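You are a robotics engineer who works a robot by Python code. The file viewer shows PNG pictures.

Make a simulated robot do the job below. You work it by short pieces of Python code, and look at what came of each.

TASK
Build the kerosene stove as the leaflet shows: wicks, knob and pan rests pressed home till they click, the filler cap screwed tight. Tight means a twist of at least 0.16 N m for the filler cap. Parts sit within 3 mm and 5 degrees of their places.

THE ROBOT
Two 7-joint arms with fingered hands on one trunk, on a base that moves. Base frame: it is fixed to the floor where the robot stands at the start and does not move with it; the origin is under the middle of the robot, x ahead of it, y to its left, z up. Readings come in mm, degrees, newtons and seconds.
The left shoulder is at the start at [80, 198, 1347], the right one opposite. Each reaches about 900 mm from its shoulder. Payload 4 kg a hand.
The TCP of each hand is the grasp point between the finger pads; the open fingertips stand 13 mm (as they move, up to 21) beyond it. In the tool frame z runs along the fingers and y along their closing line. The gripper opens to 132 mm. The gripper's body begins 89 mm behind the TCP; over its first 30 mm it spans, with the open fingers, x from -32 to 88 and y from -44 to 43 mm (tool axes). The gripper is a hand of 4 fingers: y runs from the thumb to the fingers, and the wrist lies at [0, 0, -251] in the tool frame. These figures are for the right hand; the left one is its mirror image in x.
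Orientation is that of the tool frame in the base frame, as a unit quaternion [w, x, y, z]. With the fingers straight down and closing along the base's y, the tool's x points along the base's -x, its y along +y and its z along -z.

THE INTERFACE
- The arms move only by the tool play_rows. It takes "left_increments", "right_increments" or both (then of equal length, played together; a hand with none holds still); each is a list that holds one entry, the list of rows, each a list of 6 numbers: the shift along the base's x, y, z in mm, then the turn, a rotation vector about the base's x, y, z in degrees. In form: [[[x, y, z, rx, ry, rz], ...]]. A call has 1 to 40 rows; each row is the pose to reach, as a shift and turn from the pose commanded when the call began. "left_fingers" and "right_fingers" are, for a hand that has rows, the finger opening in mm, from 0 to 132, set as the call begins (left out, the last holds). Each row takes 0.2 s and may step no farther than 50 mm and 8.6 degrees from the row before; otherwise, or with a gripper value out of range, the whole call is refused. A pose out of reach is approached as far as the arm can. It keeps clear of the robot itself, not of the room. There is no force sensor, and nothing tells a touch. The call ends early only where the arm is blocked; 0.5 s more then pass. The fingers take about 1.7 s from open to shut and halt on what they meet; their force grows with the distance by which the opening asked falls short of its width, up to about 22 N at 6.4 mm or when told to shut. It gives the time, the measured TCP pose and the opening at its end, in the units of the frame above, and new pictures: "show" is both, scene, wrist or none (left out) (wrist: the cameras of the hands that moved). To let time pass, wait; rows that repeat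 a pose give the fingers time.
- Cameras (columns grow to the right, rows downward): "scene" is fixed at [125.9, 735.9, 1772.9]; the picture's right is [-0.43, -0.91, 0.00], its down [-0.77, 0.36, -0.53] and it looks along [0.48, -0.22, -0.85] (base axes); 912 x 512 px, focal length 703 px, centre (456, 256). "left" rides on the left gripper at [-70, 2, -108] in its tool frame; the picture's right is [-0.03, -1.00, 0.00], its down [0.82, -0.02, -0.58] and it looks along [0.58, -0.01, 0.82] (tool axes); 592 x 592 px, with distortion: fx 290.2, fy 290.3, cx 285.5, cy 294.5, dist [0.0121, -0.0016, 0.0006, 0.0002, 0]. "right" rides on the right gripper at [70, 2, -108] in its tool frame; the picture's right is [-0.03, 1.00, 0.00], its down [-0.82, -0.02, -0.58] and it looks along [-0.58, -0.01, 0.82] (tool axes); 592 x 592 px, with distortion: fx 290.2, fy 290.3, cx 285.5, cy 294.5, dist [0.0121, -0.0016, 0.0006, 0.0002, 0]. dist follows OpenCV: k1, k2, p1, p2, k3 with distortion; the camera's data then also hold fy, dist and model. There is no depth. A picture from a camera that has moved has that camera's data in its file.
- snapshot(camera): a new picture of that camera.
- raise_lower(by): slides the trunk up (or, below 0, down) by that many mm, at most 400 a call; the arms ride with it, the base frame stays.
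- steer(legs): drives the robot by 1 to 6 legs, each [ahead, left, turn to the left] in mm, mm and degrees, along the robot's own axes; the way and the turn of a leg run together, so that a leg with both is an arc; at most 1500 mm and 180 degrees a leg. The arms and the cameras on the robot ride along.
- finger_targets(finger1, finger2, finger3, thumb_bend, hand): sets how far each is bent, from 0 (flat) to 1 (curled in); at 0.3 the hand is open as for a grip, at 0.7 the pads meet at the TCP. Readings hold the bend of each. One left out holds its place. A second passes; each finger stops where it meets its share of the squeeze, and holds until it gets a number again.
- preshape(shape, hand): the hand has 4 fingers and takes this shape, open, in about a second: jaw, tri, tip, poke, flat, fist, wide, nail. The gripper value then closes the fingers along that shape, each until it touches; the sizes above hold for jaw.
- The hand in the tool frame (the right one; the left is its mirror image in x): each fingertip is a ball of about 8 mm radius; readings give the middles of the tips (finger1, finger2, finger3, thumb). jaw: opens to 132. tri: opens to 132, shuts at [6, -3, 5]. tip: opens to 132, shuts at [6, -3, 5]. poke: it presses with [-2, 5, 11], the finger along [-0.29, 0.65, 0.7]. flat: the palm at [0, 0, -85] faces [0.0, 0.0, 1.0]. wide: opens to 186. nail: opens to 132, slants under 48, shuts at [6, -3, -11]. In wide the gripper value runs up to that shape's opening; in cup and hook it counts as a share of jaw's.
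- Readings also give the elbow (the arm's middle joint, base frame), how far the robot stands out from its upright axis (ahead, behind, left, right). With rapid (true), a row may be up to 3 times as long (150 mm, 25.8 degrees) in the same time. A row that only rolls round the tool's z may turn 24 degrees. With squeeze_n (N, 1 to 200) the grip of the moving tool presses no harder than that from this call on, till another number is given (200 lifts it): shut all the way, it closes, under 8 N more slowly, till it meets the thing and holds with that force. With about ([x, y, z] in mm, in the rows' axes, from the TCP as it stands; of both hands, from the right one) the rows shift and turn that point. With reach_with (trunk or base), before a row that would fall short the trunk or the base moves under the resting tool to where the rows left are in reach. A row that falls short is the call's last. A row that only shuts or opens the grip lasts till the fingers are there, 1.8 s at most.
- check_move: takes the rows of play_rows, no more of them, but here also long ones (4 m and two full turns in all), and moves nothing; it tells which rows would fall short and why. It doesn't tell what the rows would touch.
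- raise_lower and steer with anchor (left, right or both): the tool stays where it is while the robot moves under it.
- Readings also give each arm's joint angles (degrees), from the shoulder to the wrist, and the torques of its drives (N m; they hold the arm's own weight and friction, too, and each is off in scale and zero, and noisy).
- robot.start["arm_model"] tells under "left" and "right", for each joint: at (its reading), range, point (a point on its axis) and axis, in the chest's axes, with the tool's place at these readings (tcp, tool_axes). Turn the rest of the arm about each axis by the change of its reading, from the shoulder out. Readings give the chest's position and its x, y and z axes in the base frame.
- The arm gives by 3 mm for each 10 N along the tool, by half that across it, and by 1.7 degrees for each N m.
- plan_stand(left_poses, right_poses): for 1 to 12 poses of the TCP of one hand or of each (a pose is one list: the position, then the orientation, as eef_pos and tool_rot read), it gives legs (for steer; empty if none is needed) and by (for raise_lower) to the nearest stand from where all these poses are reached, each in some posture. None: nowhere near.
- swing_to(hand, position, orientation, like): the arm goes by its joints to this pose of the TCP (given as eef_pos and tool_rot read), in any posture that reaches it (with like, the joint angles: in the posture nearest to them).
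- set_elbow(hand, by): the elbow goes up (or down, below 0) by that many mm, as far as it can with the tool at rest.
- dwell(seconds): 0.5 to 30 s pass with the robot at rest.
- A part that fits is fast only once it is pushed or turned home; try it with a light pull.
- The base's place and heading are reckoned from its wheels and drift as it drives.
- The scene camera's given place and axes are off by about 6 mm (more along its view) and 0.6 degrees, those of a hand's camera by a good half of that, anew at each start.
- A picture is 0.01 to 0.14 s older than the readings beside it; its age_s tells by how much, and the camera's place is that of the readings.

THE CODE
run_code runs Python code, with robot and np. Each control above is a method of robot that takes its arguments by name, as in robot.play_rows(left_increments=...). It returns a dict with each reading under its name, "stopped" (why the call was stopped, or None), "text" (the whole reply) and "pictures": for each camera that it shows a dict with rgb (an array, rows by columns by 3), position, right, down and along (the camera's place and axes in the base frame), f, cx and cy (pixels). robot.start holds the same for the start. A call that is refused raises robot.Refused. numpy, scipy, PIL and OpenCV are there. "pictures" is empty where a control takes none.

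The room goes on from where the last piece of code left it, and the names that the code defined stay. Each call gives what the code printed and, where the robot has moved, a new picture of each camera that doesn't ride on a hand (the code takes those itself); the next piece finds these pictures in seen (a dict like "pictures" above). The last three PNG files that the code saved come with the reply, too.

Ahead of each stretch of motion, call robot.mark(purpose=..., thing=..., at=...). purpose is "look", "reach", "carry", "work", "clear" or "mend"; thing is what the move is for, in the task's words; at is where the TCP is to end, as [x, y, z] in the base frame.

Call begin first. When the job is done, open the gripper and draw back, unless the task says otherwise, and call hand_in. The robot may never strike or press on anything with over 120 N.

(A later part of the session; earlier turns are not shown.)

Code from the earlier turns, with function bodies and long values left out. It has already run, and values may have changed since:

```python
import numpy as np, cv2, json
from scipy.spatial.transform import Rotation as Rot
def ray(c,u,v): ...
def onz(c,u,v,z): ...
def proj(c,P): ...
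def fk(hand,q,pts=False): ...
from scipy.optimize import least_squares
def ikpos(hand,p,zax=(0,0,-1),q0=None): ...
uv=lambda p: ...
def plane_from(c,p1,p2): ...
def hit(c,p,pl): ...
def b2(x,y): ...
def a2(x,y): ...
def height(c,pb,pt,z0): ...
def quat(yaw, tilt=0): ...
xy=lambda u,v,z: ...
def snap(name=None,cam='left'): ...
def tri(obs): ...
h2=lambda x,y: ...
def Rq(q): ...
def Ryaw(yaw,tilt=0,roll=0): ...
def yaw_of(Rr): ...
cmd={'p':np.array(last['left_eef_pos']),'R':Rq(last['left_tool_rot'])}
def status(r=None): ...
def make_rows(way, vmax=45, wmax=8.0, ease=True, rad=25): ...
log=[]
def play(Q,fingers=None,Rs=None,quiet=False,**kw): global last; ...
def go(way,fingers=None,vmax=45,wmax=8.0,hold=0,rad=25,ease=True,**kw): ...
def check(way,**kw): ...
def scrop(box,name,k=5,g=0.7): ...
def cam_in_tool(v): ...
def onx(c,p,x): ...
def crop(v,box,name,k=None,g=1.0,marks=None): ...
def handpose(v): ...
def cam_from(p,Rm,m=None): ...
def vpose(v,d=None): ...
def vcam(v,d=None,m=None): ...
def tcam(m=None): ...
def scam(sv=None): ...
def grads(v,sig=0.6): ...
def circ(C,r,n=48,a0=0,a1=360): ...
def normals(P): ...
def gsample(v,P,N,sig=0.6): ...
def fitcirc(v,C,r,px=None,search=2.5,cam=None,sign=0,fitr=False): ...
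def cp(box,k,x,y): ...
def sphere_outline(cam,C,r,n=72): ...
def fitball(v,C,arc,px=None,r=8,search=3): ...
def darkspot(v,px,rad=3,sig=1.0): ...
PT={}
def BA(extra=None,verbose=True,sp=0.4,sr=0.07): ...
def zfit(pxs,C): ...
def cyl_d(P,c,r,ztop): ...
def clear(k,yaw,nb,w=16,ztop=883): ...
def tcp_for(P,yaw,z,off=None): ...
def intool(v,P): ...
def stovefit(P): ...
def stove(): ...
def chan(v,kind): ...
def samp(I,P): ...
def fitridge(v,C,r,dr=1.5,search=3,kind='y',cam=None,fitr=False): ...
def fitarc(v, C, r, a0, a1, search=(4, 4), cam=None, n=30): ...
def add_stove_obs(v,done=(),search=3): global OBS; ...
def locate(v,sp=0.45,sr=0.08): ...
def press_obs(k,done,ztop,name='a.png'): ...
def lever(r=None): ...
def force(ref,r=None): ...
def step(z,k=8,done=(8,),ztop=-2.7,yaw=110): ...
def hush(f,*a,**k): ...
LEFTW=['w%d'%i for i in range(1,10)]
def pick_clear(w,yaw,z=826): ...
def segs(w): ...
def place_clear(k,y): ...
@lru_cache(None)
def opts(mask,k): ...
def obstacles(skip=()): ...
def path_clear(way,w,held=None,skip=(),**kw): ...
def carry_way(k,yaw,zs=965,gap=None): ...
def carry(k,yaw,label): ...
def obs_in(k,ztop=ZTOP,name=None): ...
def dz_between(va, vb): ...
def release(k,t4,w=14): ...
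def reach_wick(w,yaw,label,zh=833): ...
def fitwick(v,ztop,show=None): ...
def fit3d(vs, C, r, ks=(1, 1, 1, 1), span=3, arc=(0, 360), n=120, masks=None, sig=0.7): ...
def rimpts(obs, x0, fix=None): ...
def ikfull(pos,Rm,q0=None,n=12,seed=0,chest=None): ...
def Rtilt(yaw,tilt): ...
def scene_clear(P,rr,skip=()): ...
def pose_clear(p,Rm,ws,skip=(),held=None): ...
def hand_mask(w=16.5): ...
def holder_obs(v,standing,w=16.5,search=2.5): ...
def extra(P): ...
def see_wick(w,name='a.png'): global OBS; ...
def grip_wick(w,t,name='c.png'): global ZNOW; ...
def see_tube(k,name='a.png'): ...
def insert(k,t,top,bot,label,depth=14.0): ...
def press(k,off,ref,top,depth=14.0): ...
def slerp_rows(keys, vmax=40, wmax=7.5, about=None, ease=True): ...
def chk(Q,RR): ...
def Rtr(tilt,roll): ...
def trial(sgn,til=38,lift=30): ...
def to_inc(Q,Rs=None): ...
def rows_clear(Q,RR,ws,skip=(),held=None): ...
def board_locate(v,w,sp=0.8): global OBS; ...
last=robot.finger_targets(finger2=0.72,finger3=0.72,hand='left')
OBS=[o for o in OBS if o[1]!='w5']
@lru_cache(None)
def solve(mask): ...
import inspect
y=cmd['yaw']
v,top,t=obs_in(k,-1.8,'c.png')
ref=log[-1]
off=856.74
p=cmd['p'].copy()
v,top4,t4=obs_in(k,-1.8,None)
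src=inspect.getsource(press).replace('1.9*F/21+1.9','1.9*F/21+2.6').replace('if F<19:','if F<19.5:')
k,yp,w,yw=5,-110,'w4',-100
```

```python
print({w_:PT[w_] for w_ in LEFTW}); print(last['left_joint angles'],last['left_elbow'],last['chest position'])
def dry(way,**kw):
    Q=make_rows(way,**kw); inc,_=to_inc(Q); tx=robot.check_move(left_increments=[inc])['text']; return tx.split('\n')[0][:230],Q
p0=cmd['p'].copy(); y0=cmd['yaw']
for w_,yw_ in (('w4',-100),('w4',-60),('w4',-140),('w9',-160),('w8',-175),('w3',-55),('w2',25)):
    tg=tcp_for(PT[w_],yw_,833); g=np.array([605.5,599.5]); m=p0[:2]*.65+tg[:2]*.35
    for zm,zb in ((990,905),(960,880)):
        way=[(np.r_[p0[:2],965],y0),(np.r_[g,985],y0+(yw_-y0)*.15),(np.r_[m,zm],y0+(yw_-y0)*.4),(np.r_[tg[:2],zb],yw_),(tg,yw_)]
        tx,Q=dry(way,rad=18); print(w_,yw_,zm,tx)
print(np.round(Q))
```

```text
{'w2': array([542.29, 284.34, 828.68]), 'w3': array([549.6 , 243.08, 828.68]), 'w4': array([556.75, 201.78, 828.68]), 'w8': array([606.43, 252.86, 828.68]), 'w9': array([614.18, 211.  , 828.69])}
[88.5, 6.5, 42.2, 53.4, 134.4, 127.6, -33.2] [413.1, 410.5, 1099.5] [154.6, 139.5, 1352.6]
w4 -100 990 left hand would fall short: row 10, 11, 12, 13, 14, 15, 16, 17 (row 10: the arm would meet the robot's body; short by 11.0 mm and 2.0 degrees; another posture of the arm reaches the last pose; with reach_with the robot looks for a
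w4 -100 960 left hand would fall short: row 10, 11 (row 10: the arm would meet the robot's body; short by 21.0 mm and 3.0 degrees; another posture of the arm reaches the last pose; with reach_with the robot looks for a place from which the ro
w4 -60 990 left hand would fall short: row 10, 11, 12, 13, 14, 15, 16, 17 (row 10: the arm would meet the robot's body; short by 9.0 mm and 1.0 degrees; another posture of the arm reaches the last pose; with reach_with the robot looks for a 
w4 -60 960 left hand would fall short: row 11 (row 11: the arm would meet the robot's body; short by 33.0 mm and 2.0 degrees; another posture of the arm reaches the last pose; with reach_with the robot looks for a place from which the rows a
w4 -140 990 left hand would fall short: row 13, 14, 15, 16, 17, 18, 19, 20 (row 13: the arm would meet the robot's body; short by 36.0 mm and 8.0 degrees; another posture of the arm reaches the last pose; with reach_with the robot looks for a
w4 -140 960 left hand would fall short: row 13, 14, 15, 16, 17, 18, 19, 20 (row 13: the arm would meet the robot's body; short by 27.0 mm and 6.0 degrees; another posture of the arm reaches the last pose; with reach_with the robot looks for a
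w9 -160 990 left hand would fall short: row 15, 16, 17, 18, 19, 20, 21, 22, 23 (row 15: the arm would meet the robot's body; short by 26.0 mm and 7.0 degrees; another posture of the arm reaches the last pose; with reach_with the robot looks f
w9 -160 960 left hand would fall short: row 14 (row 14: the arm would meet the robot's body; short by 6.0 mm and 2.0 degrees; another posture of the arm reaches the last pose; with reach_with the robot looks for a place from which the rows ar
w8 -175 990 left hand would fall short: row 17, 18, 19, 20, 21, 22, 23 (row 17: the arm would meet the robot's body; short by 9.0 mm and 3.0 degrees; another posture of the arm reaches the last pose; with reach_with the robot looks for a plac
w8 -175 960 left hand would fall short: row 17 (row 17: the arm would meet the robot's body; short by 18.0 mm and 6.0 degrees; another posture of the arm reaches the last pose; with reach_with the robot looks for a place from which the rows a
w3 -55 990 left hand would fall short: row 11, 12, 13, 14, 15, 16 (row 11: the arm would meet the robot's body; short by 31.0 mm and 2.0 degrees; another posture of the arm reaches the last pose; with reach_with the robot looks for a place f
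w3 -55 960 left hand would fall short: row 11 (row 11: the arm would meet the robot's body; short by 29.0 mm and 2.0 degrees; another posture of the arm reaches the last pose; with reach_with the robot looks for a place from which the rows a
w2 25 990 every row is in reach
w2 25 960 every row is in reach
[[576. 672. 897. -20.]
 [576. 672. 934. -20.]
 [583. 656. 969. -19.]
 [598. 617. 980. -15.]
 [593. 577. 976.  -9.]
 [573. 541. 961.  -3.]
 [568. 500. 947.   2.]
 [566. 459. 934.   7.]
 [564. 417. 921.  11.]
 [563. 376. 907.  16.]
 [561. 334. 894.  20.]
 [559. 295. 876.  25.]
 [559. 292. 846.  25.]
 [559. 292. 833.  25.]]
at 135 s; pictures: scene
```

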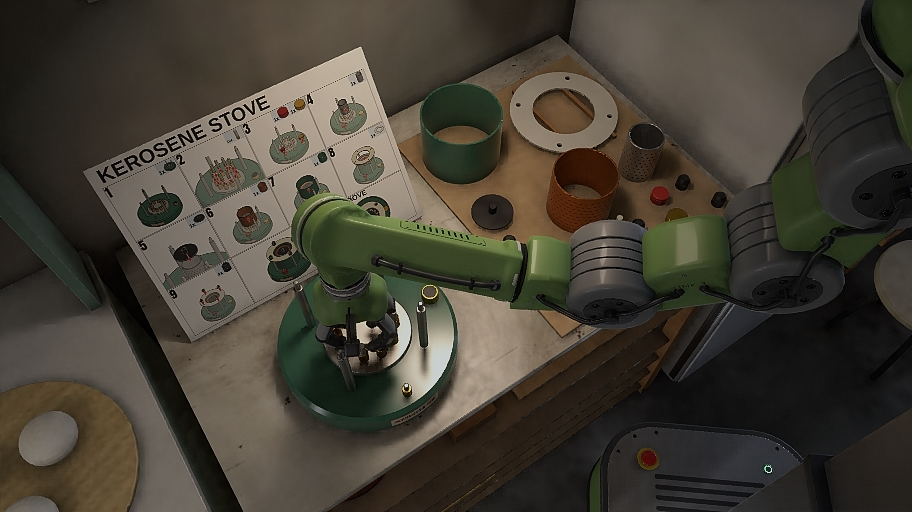

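```python
def reach_way(tg,yaw,skip,zb0=880,verbose=True):
    p0=cmd['p'].copy(); y0=cmd['yaw']; wd=last['left_gripper_width']; g=np.array([605.5,599.5]); best=None
    sk=list(skip)+['U%d'%k for k in range(10)]
    p_start=path_clear([(p0+[0,0,60],y0)],wd,skip=sk)[0][0]
    for zs,f in ((945,0),(955,.5),(965,1),(980,1)):
        way=[(np.r_[p0[:2],zs],y0)]
        if f and p0[1]>620: way+=[(np.r_[(1-f)*(p0[:2]*.8+tg[:2]*.2)+f*g,zs+15],y0+(yaw-y0)*.15)]
        for xo,zm,zb in ((0,935,zb0),(15,925,zb0),(30,915,zb0-10),(30,905,zb0-15)):
            m=np.array([590+xo,480.]); fr=np.linalg.norm(m-p0[:2])/(np.linalg.norm(m-p0[:2])+np.linalg.norm(m-tg[:2]))
            w2=way+[(np.r_[m,zm],y0+(yaw-y0)*fr),(np.r_[tg[:2],zb],yaw),(tg,yaw)]
            pc=path_clear(w2,wd,skip=sk,rad=18); dp=min([d for d,n in pc if n[0]=='P']+[99])
            if dp<min(9.5,p_start-.3) or pc[0][0]<3: 
                if verbose: print('  tight',zs,xo,pc[:2])
                continue
            tx,Q=dry(w2,rad=18)
            if verbose: print(' ',zs,xo,len(Q),pc[:3],tx[:90])
            if tx.startswith('every row'): return w2
def reach_wick(w,yaw,label,zh=833):
    way=reach_way(tcp_for(PT[w],yaw,zh),yaw,[w]); assert way
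    robot.mark(purpose='reach',thing=label,at=list(map(float,tcp_for(PT[w],yaw,826))))
    go(way,hold=1,rad=18)
way=reach_way(tcp_for(PT[w],yw,833),yw,[w]); print(way)
```

```text
tight 945 0 [(-9.5, 'P2'), (14.7, 'P1')]
  tight 945 15 [(-7.1, 'P2'), (14.7, 'P1')]
  tight 945 30 [(-3.7, 'P2'), (14.7, 'P1')]
  tight 945 30 [(-4.6, 'P2'), (14.0, 'orange')]
  tight 955 0 [(5.1, 'P2'), (14.7, 'P1')]
  tight 955 15 [(5.5, 'P2'), (14.7, 'P1')]
  tight 955 30 [(5.8, 'P2'), (14.7, 'P1')]
  tight 955 30 [(5.6, 'P2'), (14.0, 'orange')]
  965 0 16 [(14.7, 'P1'), (19.5, 'rest1'), (20.8, 'P2')] left hand would fall short: row 10 (row 10: the arm would meet the robot's body; short by 
  965 15 16 [(14.7, 'P1'), (19.5, 'rest1'), (21.8, 'P2')] left hand would fall short: row 11 (row 11: the arm would meet the robot's body; short by 
  965 30 16 [(14.7, 'P1'), (16.6, 'orange'), (19.5, 'rest1')] left hand would fall short: row 11 (row 11: the arm would meet the robot's body; short by 
  965 30 16 [(14.0, 'orange'), (14.7, 'P1'), (19.5, 'rest1')] every row is in reach
[(array([576.29, 672.21, 965.  ]), -20.0), (array([605.5, 599.5, 980. ]), -32.0), (array([620., 480., 905.]), np.float64(-51.51201463248221)), (array([553.43, 184.08, 865.  ]), -100), (array([553.43, 184.08, 833.  ]), -100)]
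at 135 s; pictures: scene
```

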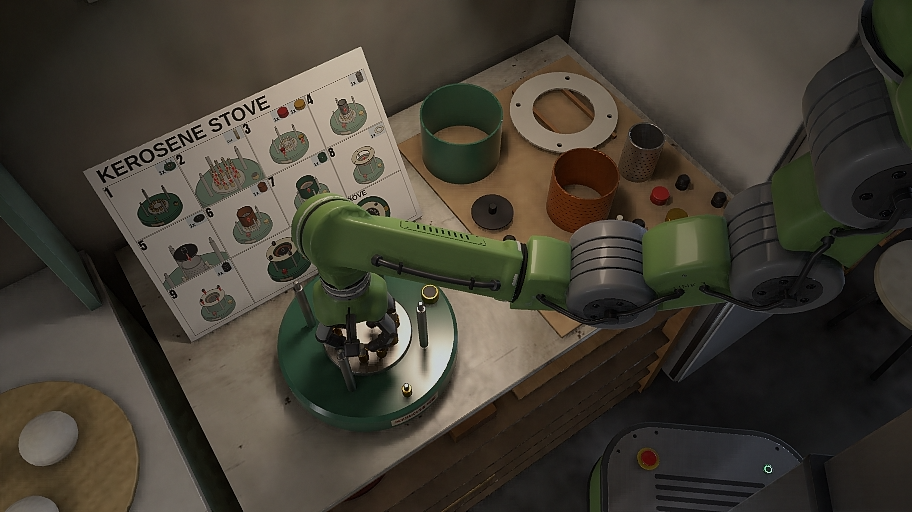

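```python
robot.mark(purpose='reach',thing='sixth wick',at=list(map(float,tcp_for(PT[w],yw,826))))
go(way,hold=1,rad=18); print(last['left_elbow'],last['left_joint angles'])
v,t=see_wick(w,'b.png')
```

```text
STOPPED time: 137.7
left_eef_pos: [595.1, 373.0, 892.3]
left_tool_rot: [-0.005, 0.825, -0.564, -0.004]
left_gripper_width: 16.1
left_shape: tip
left_bend: [0.65, 0.65, 0.65, 0.65]
left_fingertips: [[-17.6, 16.7, 5.1], [18.6, 16.3, 5.1], [18.3, -15.5, 4.6], [-18.7, -15.9, 5.3]]
left_joint angles: [51.0, -37.1, 57.8, 89.9, 123.2, 142.8, -55.4]
left_joint torques: [1.45, 5.0, 13.1, 6.54, -0.19, 0.13, 0.06]
left_elbow: [317.9, 264.7, 1073.6]
right_eef_pos: [403.6, -350.9, 1005.5]
right_tool_rot: [-0.001, 0.264, 0.964, 0.0]
right_gripper_width: 132.0
right_shape: jaw
right_bend: [0.3, 0.3, 0.3, 0.3]
right_fingertips: [[18.7, 74.1, 5.7], [-17.6, 74.6, 5.5], [-18.3, -74.8, 5.0], [17.9, -73.7, 4.6]]
right_joint angles: [14.3, -19.0, 81.5, 55.7, 104.9, 164.8, 0.6]
right_joint torques: [-1.09, 8.34, 11.36, 6.54, -0.16, 0.0, -0.07]
right_elbow: [199.4, -150.2, 1144.4]
left joints allow a turn about the tool's z of: [80.0, -240.0]
trunk travel left (down, up): [-759.0, 81.0]
robot x, y, heading: [151.8, 138.5, -30.7]
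stands out: [513.0, 275.0, 490.0, 378.0]
chest position: [155.8, 139.8, 1349.9]
chest axes: [[0.8602, -0.51, -0.0016], [0.51, 0.8602, -0.0011], [0.002, 0.0001, 1.0]]
stopped in row 12 (left hand): the arm was blocked (arm near the robot's body); the commanded pose is now the measured one
t 137.7 stop stopped in row 12 (left hand): the arm was blocked (arm near the robot's body); the commanded pose is now the measured one tcp [595.1, 373.0, 892.3] err [ 41.67 188.92  59.3 ] yaw -68.7 zax [-0.06  0.73] w 16.1 bend [0.65, 0.65, 0.65, 0.65]
   tips [[-17.6, 16.7, 5.1], [18.6, 16.3, 5.1], [18.3, -15.5, 4.6], [-18.7, -15.9, 5.3]] j [51.0, -37.1, 57.8, 89.9, 123.2, 142.8, -55.4] tq [1.45, 5.0, 13.1, 6.54, -0.19, 0.13, 0.06] chest z 1349.9
[317.9, 264.7, 1073.6] [51.0, -37.1, 57.8, 89.9, 123.2, 142.8, -55.4]
locate [ 0.01  0.5  -0.77  0.09  0.    0.07] [('w4', [4.2, -0.6]), ('h0', [-0.1, 0.0]), ('h5', [-0.1, -0.1])] pose-cmd [ 42.77 189.01  58.96]
wick in tool [145.99  99.44  60.89]
at 138 s; pictures: scene, b.png
```

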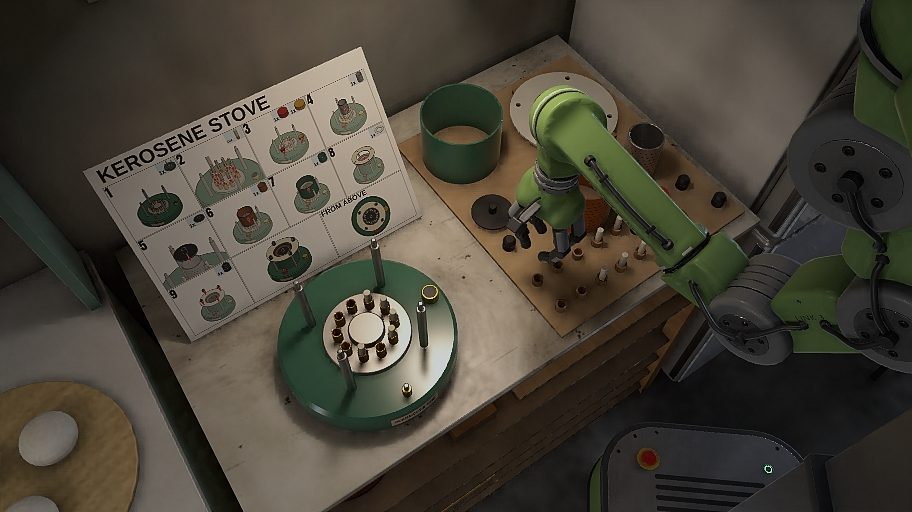

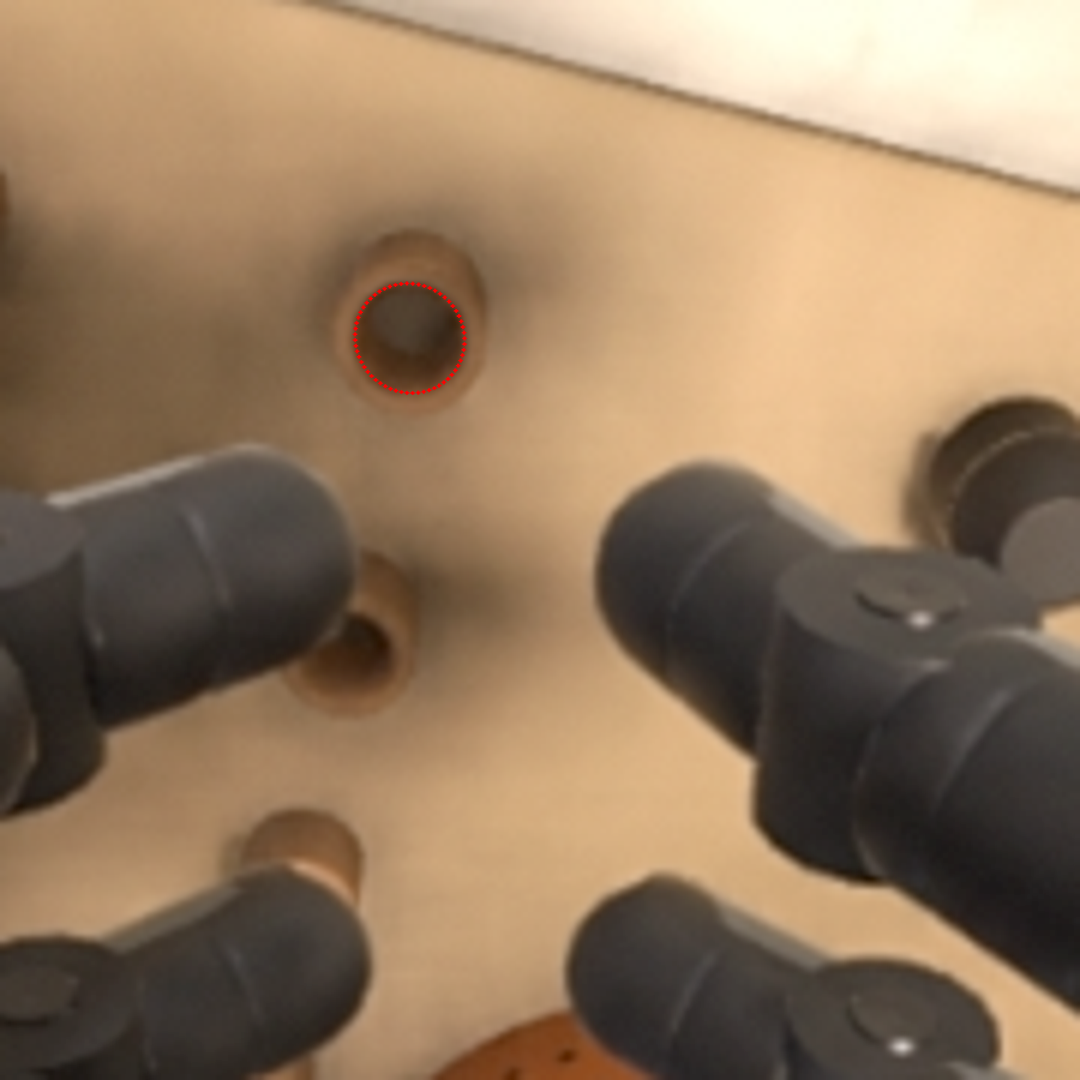

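```python
OBS=[o for o in OBS if o[0]!=v['id']]
def sync():
    q=last['left_tool_rot']; R_=Rot.from_quat([q[1],q[2],q[3],q[0]]); cmd['p']=np.array(last['left_eef_pos'],float); cmd['R']=R_; cmd['yaw']=float(yaw_of(R_))
sync(); print(cmd)
am=robot.start['arm_model']['left']; print(am)
def swivel(e):
    A=np.array(e['chest axes']); S=np.array(e['chest position'])+A.T@np.array([80,198,0.]); q=e['left_tool_rot']; R_=Rot.from_quat([q[1],q[2],q[3],q[0]])
    W=np.array(e['left_eef_pos'])+R_.apply([0,0,-251]); a=(W-S)/np.linalg.norm(W-S); E=np.array(e['left_elbow'])-S; E-=a*(E@a); l=np.cross([0,0,1],a); l/=np.linalg.norm(l); d=np.cross(l,a); d*=-np.sign(d[2])
    return np.degrees(np.arctan2(E@l,E@d))
print([(i,round(swivel(e))) for i,e in enumerate(log) if i%3==0])
```

```text
{'p': array([595.1, 373. , 892.3]), 'R': Rotation.from_matrix(array([[ 0.36, -0.93, -0.  ],
                            [-0.93, -0.36,  0.01],
                            [-0.01, -0.  , -1.  ]])), 'yaw': -68.71454878318967}
{'at': [50.03, -44.19, 94.45, 67.79, 105.85, 163.86, 145.82], 'range': [[-107.0, 107.0], [-66.0, 124.0], [-26.0, 95.0], [2.0, 147.0], [-164.0, 164.0], [-164.0, 164.0], [-172.0, 172.0]], 'point': [[78.0, 197.3, 100.3], [78.2, 197.3, 0.3], [3.1, 107.6, -120.3], [101.0, 224.2, -199.8], [167.2, 303.2, -185.5], [284.7, 443.5, -87.8], [284.8, 443.5, -157.8]], 'axis': [[-0.0013, -0.0002, 1.0], [0.7664, -0.6424, 0.0009], [0.7664, -0.6424, 0.0009], [0.7664, -0.6424, 0.0009], [-0.5663, -0.6762, -0.4712], [-0.7171, -0.4867, 0.4989], [-0.0017, -0.0002, 1.0]], 'slides': [False, False, False, False, False, False, False], 'tcp': [285.1, 443.6, -339.1], 'tool_axes': [[-1.0, -0.0003, -0.0017], [-0.0003, 1.0, 0.0002], [0.0017, 0.0002, -1.0]]}
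[(0, 0), (3, 0), (6, 0), (9, 1), (12, 1), (15, 0), (18, 0), (21, -1), (24, 1), (27, 0), (30, 1), (33, 0), (36, 1), (39, 0), (42, 0), (45, 2), (48, 0), (51, 0), (54, 0), (57, 0), (60, 0), (63, 0), (66, 0), (69, 1), (72, 3), (75, -2), (78, 1), (81, 0), (84, 0), (87, 1)]
at 138 s; pictures: none, as the robot has not moved
```

```python
def ik3(pos,Rm,j3,q0=None,chest=None):
    ch=np.array(last['chest position'])
    if chest is not None: ch[2]=chest
    A=np.array(last['chest axes']).T; pl=A.T@(np.array(pos)-ch); Rl=A.T@Rm.as_matrix(); q=np.array(last['left_joint angles'] if q0 is None else q0,float)
    def f(x):
        T,B=fk('left',np.r_[x[:2],j3,x[2:]]); return np.r_[T-pl,Rot.from_matrix(B@Rl.T).as_rotvec()*300]
    r_=least_squares(f,np.r_[q[:2],q[3:]],max_nfev=100); q=np.r_[r_.x[:2],j3,r_.x[2:]]
    return q,fk('left',q,True)[2],np.linalg.norm(r_.fun)
np.set_printoptions(linewidth=200,suppress=True)
for nm,pos,yw_ in (('now',cmd['p'],-69),('mid',[575,290,880],-85),('w4',[553,184,826],-100),('stove',[576,672,965],-20),('cap',[587,104,800],-100),('rest',[588,17,805],-100),('ring',[882,157,810],-10)):
    for j3 in (-10,10,30,58,80):
        q,P,e=ik3(pos,Ryaw(yw_),j3); print(nm,q.round(0),'J3',P[2].round(0),'J4',P[3].round(0),'err %.0f'%e)
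print([ (i,e['left_joint angles'][1:4],e['left_eef_pos']) for i,e in enumerate(log) if e['left_eef_pos'][1]<420][::3])
```

```text
now [ 52.  -0. -10. 131.  90. 180. -90.] J3 [  78.  197. -168.] J4 [  82.  202. -339.] err 9
now [ 52. -10.  10. 121.  90. 180. -90.] J3 [  60.  175. -165.] J4 [  83.  203. -333.] err 4
now [ 52. -21.  30. 108. 106. 163. -73.] J3 [  42.  151. -157.] J4 [  81.  201. -317.] err 0
now [ 52. -37.  58.  89. 124. 143. -56.] J3 [  15.  118. -134.] J4 [  74.  191. -278.] err 0
now [ 52. -50.  80.  73. 134. 128. -46.] J3 [  -2.   96. -107.] J4 [  69.  186. -235.] err 0
mid [ 35.  -6. -10. 136.  84. 186. -96.] J3 [  64.  187. -167.] J4 [  54.  180. -338.] err 0
mid [ 35. -17.  10. 125. 104. 165. -75.] J3 [  39.  169. -161.] J4 [  52.  178. -332.] err 0
mid [ 35. -28.  30. 113. 115. 154. -65.] J3 [  13.  151. -148.] J4 [  47.  175. -314.] err 0
mid [ 35. -46.  58.  95. 129. 136. -51.] J3 [ -20.  128. -117.] J4 [  38.  169. -273.] err 0
mid [ 35. -60.  80.  79. 138. 122. -42.] J3 [-41. 113. -84.] J4 [  34.  166. -229.] err 0
w4 [ 10. -11. -10. 129. 127. 139. -43.] J3 [  48.  192. -165.] J4 [  24.  187. -335.] err 0
w4 [ 10. -21.  10. 118. 128. 137. -41.] J3 [  19.  187. -157.] J4 [  22.  187. -328.] err 0
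w4 [ 10. -32.  30. 106. 132. 131. -37.] J3 [ -10.  181. -142.] J4 [  20.  187. -311.] err 0
w4 [ 10. -48.  58.  87. 140. 119. -30.] J3 [ -45.  175. -111.] J4 [  17.  186. -271.] err 0
w4 [ 10. -61.  80.  70. 146. 107. -24.] J3 [-67. 171. -81.] J4 [  20.  187. -228.] err 0
stove [ 89.  35. -10.  97.  90. 180. -78.] J3 [  81.  293. -138.] J4 [  84.  396. -275.] err 18
stove [ 89.  25.  10.  86.  90. 180. -78.] J3 [  80.  268. -152.] J4 [  83.  394. -269.] err 13
stove [ 89.  16.  30.  74.  98. 172. -70.] J3 [  80.  244. -161.] J4 [  83.  389. -252.] err 0
stove [ 89.   4.  58.  49. 121. 146. -46.] J3 [  79.  210. -167.] J4 [  83.  376. -213.] err 0
stove [ 89.  -1.  80.  23. 134. 128. -34.] J3 [  78.  195. -168.] J4 [  83.  367. -164.] err 0
cap [ -1.   0. -10. 114. 132. 132. -26.] J3 [  79.  197. -168.] J4 [  85.  197. -339.] err 0
cap [ -1. -10.  10. 103. 133. 130. -25.] J3 [  49.  198. -165.] J4 [  85.  197. -333.] err 0
cap [ -1. -20.  30.  91. 136. 125. -22.] J3 [  20.  199. -157.] J4 [  83.  197. -317.] err 0
cap [ -1. -35.  58.  69. 143. 114. -15.] J3 [ -17.  200. -138.] J4 [  83.  197. -278.] err 0
cap [ -1. -44.  80.  49. 148. 102. -10.] J3 [ -39.  200. -120.] J4 [  89.  197. -235.] err 0
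rest [-13.   9. -10. 105. 132. 132. -14.] J3 [ 105.  191. -165.] J4 [ 138.  184. -334.] err 0
rest [-13.  -1.  10.  94. 133. 130. -13.] J3 [  76.  198. -168.] J4 [ 138.  184. -328.] err 0
rest [-13. -11.  30.  81. 136. 125. -10.] J3 [  48.  204. -165.] J4 [ 136.  184. -311.] err 0
rest [-13. -23.  58.  58. 143. 113.  -4.] J3 [  14.  212. -154.] J4 [ 136.  184. -271.] err 0
rest [-13. -30.  80.  35. 149. 101.   2.] J3 [  -5.  216. -145.] J4 [ 143.  182. -226.] err 0
ring [ 19.  53. -10.  36. 151.  95.  63.] J3 [ 205.  242. -100.] J4 [ 339.  289. -197.] err 0
ring [ 19.  47.  10.  17. 154.  89.  65.] J3 [ 195.  238. -113.] J4 [ 347.  291. -173.] err 0
ring [ 19.  42.  30.  -2. 157.  81.  68.] J3 [ 184.  234. -125.] J4 [ 345.  291. -144.] err 11
ring [ 19.  27.  58. -16. 159.  76.  70.] J3 [ 150.  222. -150.] J4 [ 311.  279. -129.] err 43
ring [ 19.  15.  80. -27. 161.  70.  72.] J3 [ 119.  211. -162.] J4 [ 274.  266. -112.] err 78
[(0, [-55.6, 69.6, 93.4], [528.5, 388.0, 901.3]), (3, [-47.8, 52.5, 94.1], [522.7, 384.8, 824.8]), (32, [-35.8, 55.4, 79.1], [595.3, 391.6, 825.2]), (40, [-34.5, 44.4, 92.7], [585.6, 352.0, 825.6]), (48, [-31.4, 38.4, 96.6], [593.2, 312.3, 823.6]), (52, [-38.6, 34.9, 106.8], [536.0, 344.5, 827.3]), (66, [-23.1, 29.2, 97.5], [599.0, 366.6, 817.5]), (69, [5.8, 49.4, 18.4], [589.4, 382.9, 821.6]), (72, [6.9, 55.7, 9.7], [595.7, 386.4, 832.4]), (75, [8.8, 49.4, 13.2], [596.7, 386.2, 816.7]), (78, [-38.5, 51.9, 85.9], [584.8, 358.5, 827.7])]
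at 138 s; pictures: none, as the robot has not moved
```

```python
for i in (0,1,2,3,4,5,32,33,40,41,48,52,53,78,len(log)-1):
    e=log[i]; P=fk('left',e['left_joint angles'],True)[2]; print(i,e['left_eef_pos'],e['left_joint angles'],'J3',P[2].round(0),'J4',P[3].round(0),e['robot x, y, heading'],e['chest position'][2])
for ch in (1350,1400,1425):
  for nm,pos,yw_ in (('now',[595,373,930],-69),('w4',[553,184,826],-100),('stove',[576,672,875],-20),('stove',[610,700,875],-90),('cap',[587,104,800],-100),('neck',[613,551,850],-100),('grey',[716,102,860],-100),('disc',[731,382,810],-10)):
    s=''
    for j3 in (20,40):
        q,P,e=ik3(pos,Ryaw(yw_),j3,chest=ch); s+=' %s J3 %s e%.0f'%(q.round(0),P[2].round(0),e)
    print(ch,nm,s)
```

```text
0 [528.5, 388.0, 901.3] [61.0, -55.6, 69.6, 93.4, 128.1, 137.4, 106.8] J3 [ 11.  76. -95.] J4 [  48.  142. -249.] [151.8, 138.5, -30.7] 1344.7
1 [524.3, 384.8, 828.8] [60.7, -47.9, 53.2, 94.0, 136.7, 123.9, 120.9] J3 [  17.   89. -112.] J4 [  43.  133. -276.] [151.8, 138.5, -30.7] 1342.9
2 [523.8, 383.4, 826.2] [60.9, -47.9, 52.5, 94.2, 137.3, 123.0, 121.4] J3 [  18.   88. -112.] J4 [  42.  132. -277.] [151.8, 138.5, -30.7] 1342.9
3 [522.7, 384.8, 824.8] [61.0, -47.8, 52.5, 94.1, 137.3, 123.0, 121.2] J3 [  18.   88. -113.] J4 [  42.  132. -277.] [151.8, 138.5, -30.7] 1342.9
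4 [521.8, 384.7, 848.1] [61.0, -49.8, 56.0, 95.6, 134.5, 127.7, 118.3] J3 [  16.   85. -108.] J4 [  43.  132. -271.] [151.8, 138.5, -30.7] 1342.9
5 [556.5, 475.2, 945.4] [72.6, -42.7, 79.7, 75.7, 119.7, 148.5, 94.5] J3 [  44.   89. -123.] J4 [  83.  213. -236.] [151.8, 138.5, -30.7] 1348.0
32 [595.3, 391.6, 825.2] [55.1, -35.8, 55.4, 79.1, 137.5, 122.6, 78.3] J3 [  22.  117. -136.] J4 [  74.  191. -282.] [151.8, 138.5, -30.7] 1347.7
33 [594.9, 391.4, 825.1] [55.1, -35.9, 55.4, 79.2, 137.5, 122.6, 78.3] J3 [  22.  117. -136.] J4 [  74.  190. -282.] [151.8, 138.5, -30.7] 1347.7
40 [585.6, 352.0, 825.6] [48.5, -34.5, 44.4, 92.7, 134.0, 128.4, 136.2] J3 [  15.  126. -138.] J4 [  58.  174. -297.] [151.8, 138.5, -30.7] 1344.9
41 [585.4, 352.1, 825.1] [48.5, -34.5, 44.3, 92.7, 134.0, 128.3, 136.3] J3 [  15.  126. -138.] J4 [  58.  174. -298.] [151.8, 138.5, -30.7] 1344.9
48 [593.2, 312.3, 823.6] [39.9, -31.4, 38.4, 96.6, 132.6, 130.4, 141.7] J3 [  11.  141. -143.] J4 [  55.  177. -305.] [151.8, 138.5, -30.7] 1346.2
52 [536.0, 344.5, 827.3] [50.3, -38.6, 34.9, 106.8, 133.2, 129.9, 111.6] J3 [  11.  117. -131.] J4 [  28.  136. -301.] [151.8, 138.5, -30.7] 1345.0
53 [536.2, 344.4, 827.6] [50.3, -38.6, 34.9, 106.9, 133.2, 129.9, 111.6] J3 [  11.  117. -131.] J4 [  28.  136. -301.] [151.8, 138.5, -30.7] 1345.0
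78 [584.8, 358.5, 827.7] [49.7, -38.5, 51.9, 85.9, 137.4, 123.0, -56.4] J3 [  11.  118. -131.] J4 [  59.  174. -286.] [151.8, 138.5, -30.7] 1350.6
89 [595.1, 373.0, 892.3] [51.0, -37.1, 57.8, 89.9, 123.2, 142.8, -55.4] J3 [  15.  119. -134.] J4 [  73.  191. -278.] [151.8, 138.5, -30.7] 1349.9
1350 now  [ 52. -16.  20. 120.  90. 180. -90.] J3 [  49.  161. -161.] e27 [ 52. -25.  40. 107.  90. 180. -90.] J3 [  34.  141. -152.] e11
1350 w4  [ 10. -27.  20. 112. 130. 134. -39.] J3 [   5.  184. -150.] e0 [ 10. -38.  40. 100. 135. 127. -35.] J3 [ -23.  179. -132.] e0
1350 stove  [ 89.  16.  20.  71. 129. 136. -39.] J3 [  80.  243. -161.] e0 [ 89.   7.  40.  55. 134. 128. -34.] J3 [  79.  219. -166.] e0
1350 stove  [  87.   24.   20.   58.  135.  127. -101.] J3 [  82.  266. -153.] e0 [ 87.  17.  40.  39. 140. 119. -97.] J3 [  81.  247. -160.] e0
1350 cap  [ -1. -15.  20.  97. 135. 128. -23.] J3 [  34.  198. -162.] e0 [ -1. -26.  40.  84. 138. 121. -20.] J3 [   6.  199. -151.] e0
1350 neck  [  75.    2.   20.   86.   53.  221. -181.] J3 [  80.  203. -168.] e0 [  75.   -7.   40.   72.  132.  131. -102.] J3 [  73.  177. -166.] e0
1350 grey  [  8.   6.  20.  82. 127. 139. -40.] J3 [  97.  200. -167.] e0 [  8.  -3.  40.  67. 132. 132. -35.] J3 [  70.  196. -168.] e0
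1350 disc  [ 46.   5.  20.  75. 137. 124.  21.] J3 [  88.  207. -167.] e0 [ 46.  -4.  40.  60. 140. 118.  25.] J3 [  70.  189. -167.] e0
1400 now  [  52.  -16.   20.  113.   71.  199. -108.] J3 [  50.  162. -161.] e0 [ 52. -27.  40. 100. 119. 149. -61.] J3 [  31.  137. -149.] e0
1400 w4  [ 10. -27.  20. 104. 140. 119. -30.] J3 [   3.  184. -149.] e0 [ 10. -38.  40.  90. 143. 113. -27.] J3 [ -23.  179. -132.] e0
1400 stove  [ 89.  15.  20.  63. 138. 121. -29.] J3 [  79.  240. -162.] e0 [ 89.   7.  40.  46. 142. 114. -26.] J3 [  79.  218. -166.] e0
1400 stove  [ 87.  24.  20.  48. 143. 113. -93.] J3 [  82.  266. -153.] e0 [ 87.  18.  40.  28. 147. 104. -89.] J3 [  81.  251. -159.] e0
1400 cap  [ -1. -15.  20.  88. 143. 113. -15.] J3 [  34.  198. -162.] e0 [ -1. -25.  40.  74. 146. 108. -12.] J3 [   7.  199. -152.] e0
1400 neck  [  75.    1.   20.   78.   43.  237. -191.] J3 [  79.  200. -168.] e0 [ 75.  -8.  40.  63. 141. 117. -93.] J3 [  72.  175. -166.] e0
1400 grey  [  8.   5.  20.  74. 137. 124. -30.] J3 [  94.  199. -167.] e0 [  8.  -3.  40.  59. 141. 117. -26.] J3 [  69.  196. -167.] e0
1400 disc  [ 46.   5.  20.  66. 144. 110.  29.] J3 [  88.  208. -167.] e0 [ 46.  -3.  40.  49. 148. 104.  32.] J3 [  72.  191. -168.] e0
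1425 now  [ 52. -17.  20. 110. 120. 147. -59.] J3 [  48.  159. -160.] e0 [ 52. -28.  40.  97. 127. 139. -53.] J3 [  29.  135. -148.] e0
1425 w4  [ 10. -27.  20.  99. 143. 112. -26.] J3 [   3.  184. -150.] e0 [ 10. -37.  40.  85. 146. 106. -23.] J3 [ -22.  179. -133.] e0
1425 stove  [ 89.  15.  20.  58. 142. 114. -26.] J3 [  79.  240. -162.] e0 [ 89.   8.  40.  40. 146. 107. -22.] J3 [  79.  220. -166.] e0
1425 stove  [ 87.  25.  20.  42. 147. 105. -90.] J3 [  82.  268. -152.] e0 [ 87.  21.  40.  19. 151.  95. -85.] J3 [  81.  257. -157.] e0
1425 cap  [ -1. -15.  20.  83. 146. 107. -12.] J3 [  35.  198. -162.] e0 [ -1. -24.  40.  68. 149. 101.  -9.] J3 [  10.  199. -153.] e0
1425 neck  [ 75.   1.  20.  74. 141. 116. -93.] J3 [  79.  200. -168.] e0 [ 75.  -8.  40.  58. 145. 110. -90.] J3 [  73.  176. -166.] e0
1425 grey  [  8.   5.  20.  70. 141. 117. -26.] J3 [  94.  199. -167.] e0 [  8.  -3.  40.  53. 144. 110. -23.] J3 [  70.  196. -168.] e0
1425 disc  [ 46.   6.  20.  60. 148. 103.  32.] J3 [  90.  209. -167.] e0 [ 46.  -2.  40.  42. 151.  96.  35.] J3 [  75.  194. -168.] e0
at 138 s; pictures: none, as the robot has not moved
```

```python
robot.mark(purpose='mend',thing='arm posture for the sixth wick',at=list(map(float,cmd['p'])))
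last=robot.set_elbow(hand='left',by=-30); log.append({k_:v_ for k_,v_ in last.items() if k_ not in('pictures','text')})
print(last['stopped'],last['left_eef_pos'],last['left_tool_rot'],last['left_joint angles'],last['left_elbow'],last['chest position'])
tg=tcp_for(PT[w],yw,833)
way=[(np.r_[tg[:2],872],yw),(tg,yw)]
print(dry(way,rad=18)[0],path_clear(way,16,skip=[w],rad=18))
```

```text
None [595.9, 372.9, 892.9] [-0.004, 0.826, -0.563, -0.004] [51.1, -37.0, 57.8, 89.8, 123.1, 142.9, -55.5] [317.9, 264.7, 1073.6] [153.6, 139.7, 1349.8]
every row is in reach [(15.9, 'orange'), (19.4, 'rest1'), (22.0, 'w9'), (26.7, 'w3')]
at 138 s; pictures: scene
```

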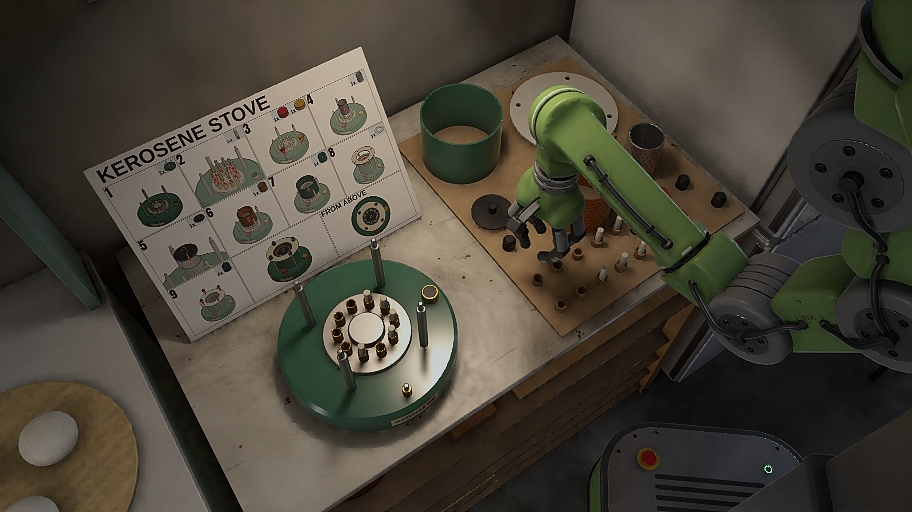

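```python
print(last['text'][-700:])
for n_ in (45,30,20):
    print(n_,dry(way,rad=18,vmax=n_)[0])
for xo in (0,-15,-30,-45,-60):
    wy=[(np.array([575.+xo,290,880]),-85),(np.r_[tg[:2],872],yw),(tg,yw)]; print(xo,dry(wy,rad=18)[0])
```

```text
, 1073.6]
right_eef_pos: [403.0, -352.2, 1006.4]
right_tool_rot: [-0.001, 0.264, 0.964, 0.001]
right_gripper_width: 132.0
right_shape: jaw
right_bend: [0.3, 0.3, 0.3, 0.3]
right_fingertips: [[18.7, 74.1, 5.7], [-17.6, 74.6, 5.5], [-18.3, -74.8, 5.0], [17.9, -73.7, 4.6]]
right_joint angles: [14.3, -19.0, 81.5, 55.7, 104.9, 164.8, 0.6]
right_joint torques: [-1.18, 8.62, 11.46, 5.91, -0.11, 0.01, -0.05]
right_elbow: [199.4, -150.2, 1144.4]
trunk travel left (down, up): [-759.0, 81.0]
robot x, y, heading: [151.8, 138.5, -30.7]
stands out: [513.0, 275.0, 490.0, 378.0]
chest position: [153.6, 139.7, 1349.8]
chest axes: [[0.8601, -0.5101, -0.0014], [0.5101, 0.8601, -0.0003], [0.0013, -0.0004, 1.0]]
45 every row is in reach
30 every row is in reach
20 every row is in reach
0 every row is in reach
-15 every row is in reach
-30 every row is in reach
-45 every row is in reach
-60 every row is in reach
at 138 s; pictures: scene
```

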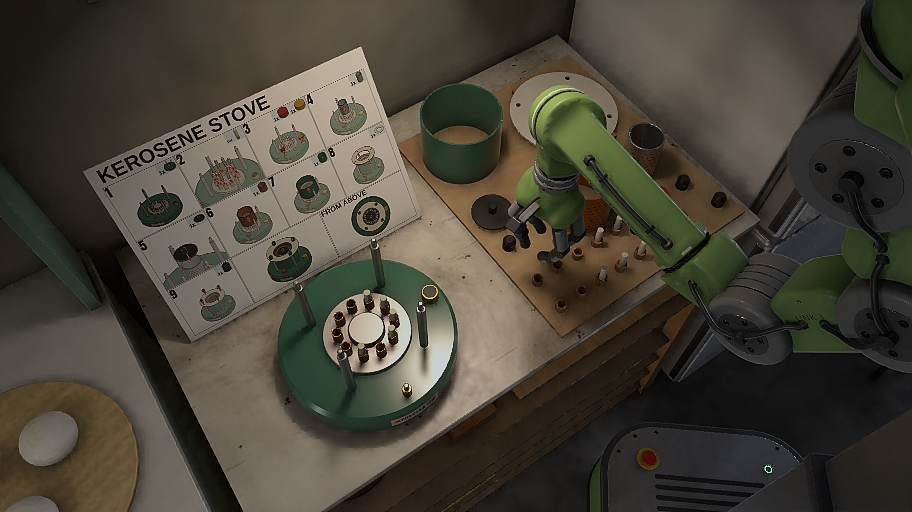

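```python
print(last['text'][:300])
def dr(way,**kw):
    tx,Q=dry(way,**kw)
    if tx.startswith('every'): return 'ok'
    import re
    rows=[int(x) for x in re.findall(r'\d+',tx.split('(')[0])]; return 'X %s %s'%(Q[rows[0]-1].round(0),tx.split('(')[1][:70])
for yy in (-85,-20,60):
  for z in (850,880,910,950,990):
    for x in (540,580,620):
        print(yy,z,x,dr([(np.array([x,360.,z]),yy),(np.array([x,200.,z]),yy)],rad=18))
```

```text
time: 138.4
left_eef_pos: [595.9, 372.9, 892.9]
left_tool_rot: [-0.004, 0.826, -0.563, -0.004]
left_gripper_width: 16.1
left_shape: tip
left_bend: [0.65, 0.65, 0.65, 0.65]
left_fingertips: [[-17.6, 16.7, 5.1], [18.6, 16.3, 5.1], [18.3, -15.5, 4.6], [-18.7, -15.9, 5.3]]
left_joint angles: [51.1, -37.
-85 850 540 ok
-85 850 580 ok
-85 850 620 ok
-85 880 540 ok
-85 880 580 ok
-85 880 620 ok
-85 910 540 X [540. 316. 910. -85.] row 4: the arm would meet the robot's body; short by 18.0 mm and 0.0 d
-85 910 580 ok
-85 910 620 ok
-85 950 540 X [542. 355. 948. -84.] row 3: the arm would meet the robot's body; short by 12.0 mm and 2.0 d
-85 950 580 X [581. 355. 948. -84.] row 3: the arm would meet the robot's body; short by 18.0 mm and 4.0 d
-85 950 620 ok
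-85 990 540 X [548. 362. 977. -83.] row 3: the arm would meet the robot's body; short by 32.0 mm and 5.0 d
-85 990 580 X [581. 359. 983. -84.] row 3: the arm would meet the robot's body; short by 30.0 mm and 5.0 d
-85 990 620 X [618. 359. 982. -84.] row 3: the arm would meet the robot's body; short by 10.0 mm and 2.0 d
-20 850 540 ok
-20 850 580 ok
-20 850 620 ok
-20 880 540 ok
-20 880 580 ok
-20 880 620 ok
-20 910 540 ok
-20 910 580 ok
-20 910 620 ok
-20 950 540 X [543. 360. 947. -22.] row 7: the arm would meet the robot's body; short by 5.0 mm and 3.0 de
-20 950 580 X [580. 324. 950. -20.] row 8: the arm would meet the robot's body; short by 36.0 mm and 2.0 d
-20 950 620 ok
-20 990 540 X [559. 365. 956. -37.] row 5: the arm would meet the robot's body; short by 8.0 mm and 4.0 de
-20 990 580 X [583. 363. 970. -30.] row 6: the arm would meet the robot's body; short by 13.0 mm and 6.0 d
-20 990 620 X [619. 360. 985. -22.] row 7: the arm would meet the robot's body; short by 7.0 mm and 3.0 de
60 850 540 ok
60 850 580 ok
60 850 620 ok
60 880 540 ok
60 880 580 ok
60 880 620 ok
60 910 540 ok
60 910 580 ok
60 910 620 ok
60 950 540 X [542. 360. 948.  56.] row 17: the arm would meet the robot's body; short by 5.0 mm and 8.0 d
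60 950 580 X [580. 329. 950.  60.] row 18: the arm would meet the robot's body; short by 31.0 mm and 4.0 
60 950 620 ok
60 990 540 X [558. 364. 958.  18.] row 12: the arm would meet the robot's body; short by 5.0 mm and 5.0 d
60 990 580 X [584. 363. 964.  26.] row 13: the arm would meet the robot's body; short by 4.0 mm and 5.0 d
60 990 620 X [618. 361. 981.  49.] row 16: the arm would meet the robot's body; short by 4.0 mm and 5.0 d
at 138 s; pictures: scene
```

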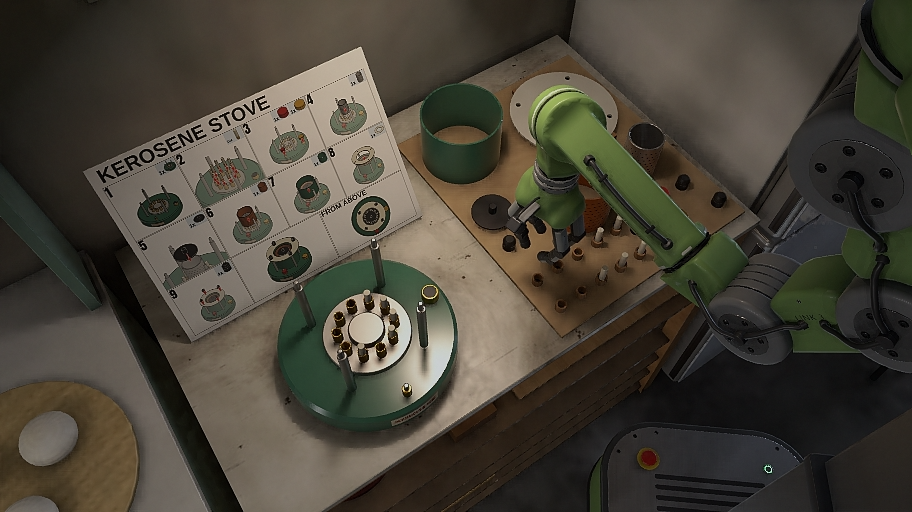

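```python
robot.mark(purpose='mend',thing='trunk height for the near picks',at=list(map(float,cmd['p'])))
last=robot.raise_lower(by=45,anchor='left'); log.append({k_:v_ for k_,v_ in last.items() if k_ not in('pictures','text')})
print(last['stopped'],last['time'],last['left_eef_pos'],last['left_tool_rot'],last['left_joint angles'],last['chest position'],last['right_eef_pos'])
print(cmd['p'])
# where is the commanded pose now? a null dry run tells the fingertips
print(robot.check_move(left_increments=[[[0,0,0,0,0,0]]])['text'])
print(dr(way,rad=18,vmax=38))
```

```text
None 139.9 [595.5, 372.5, 892.6] [-0.004, 0.826, -0.563, -0.004] [51.1, -35.8, 53.2, 87.5, 130.9, 132.2, -47.7] [155.3, 139.2, 1386.9] [402.6, -351.7, 1050.5]
[595.1 373.  892.3]
every row is in reach
left fingertips at the last pose, as now bent (base frame): [[575.0, 385.0, 887.0], [588.0, 351.0, 887.0], [617.0, 363.0, 887.0], [604.0, 396.0, 888.0]]
ok
at 140 s; pictures: scene
```

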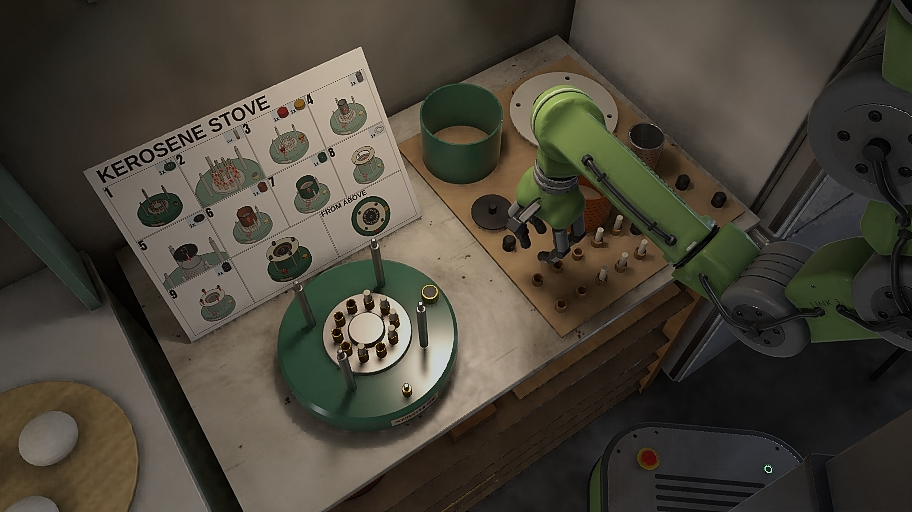

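```python
cmd['p']=np.array([595.6,373.2,892.4])
robot.mark(purpose='reach',thing='sixth wick',at=list(map(float,tcp_for(PT[w],yw,826))))
go(way,hold=1,rad=18,vmax=38); assert not last['stopped']
v,t=see_wick(w,'b.png')
```

```text
t 142.4 stop None tcp [554.6, 185.3, 832.8] err [ 1.17  1.22 -0.2 ] yaw -99.7 zax [-0.32  0.03] w 16.1 bend [0.65, 0.65, 0.65, 0.65]
   tips [[-17.6, 16.7, 5.1], [18.6, 16.3, 5.1], [18.3, -15.5, 4.6], [-18.7, -15.9, 5.3]] j [10.8, -38.0, 39.9, 95.1, 139.1, 120.0, -30.9] tq [1.44, 2.07, 10.34, 6.96, -0.1, -0.07, 0.08] chest z 1383.3
locate [-0.06  1.19  0.05 -0.01 -0.02 -0.05] [('w3', [0.0, -0.4]), ('w4', [-0.1, 0.0]), ('w8', [-0.1, 0.1]), ('h3', [-0.3, 0.8]), ('h4', [0.2, 0.6]), ('h8', [1.2, -0.4]), ('h9', [1.1, 0.7])] pose-cmd [1.42 2.34 0.59]
wick in tool [-15.45   0.72   4.91]
at 142 s; pictures: scene, b.png
```

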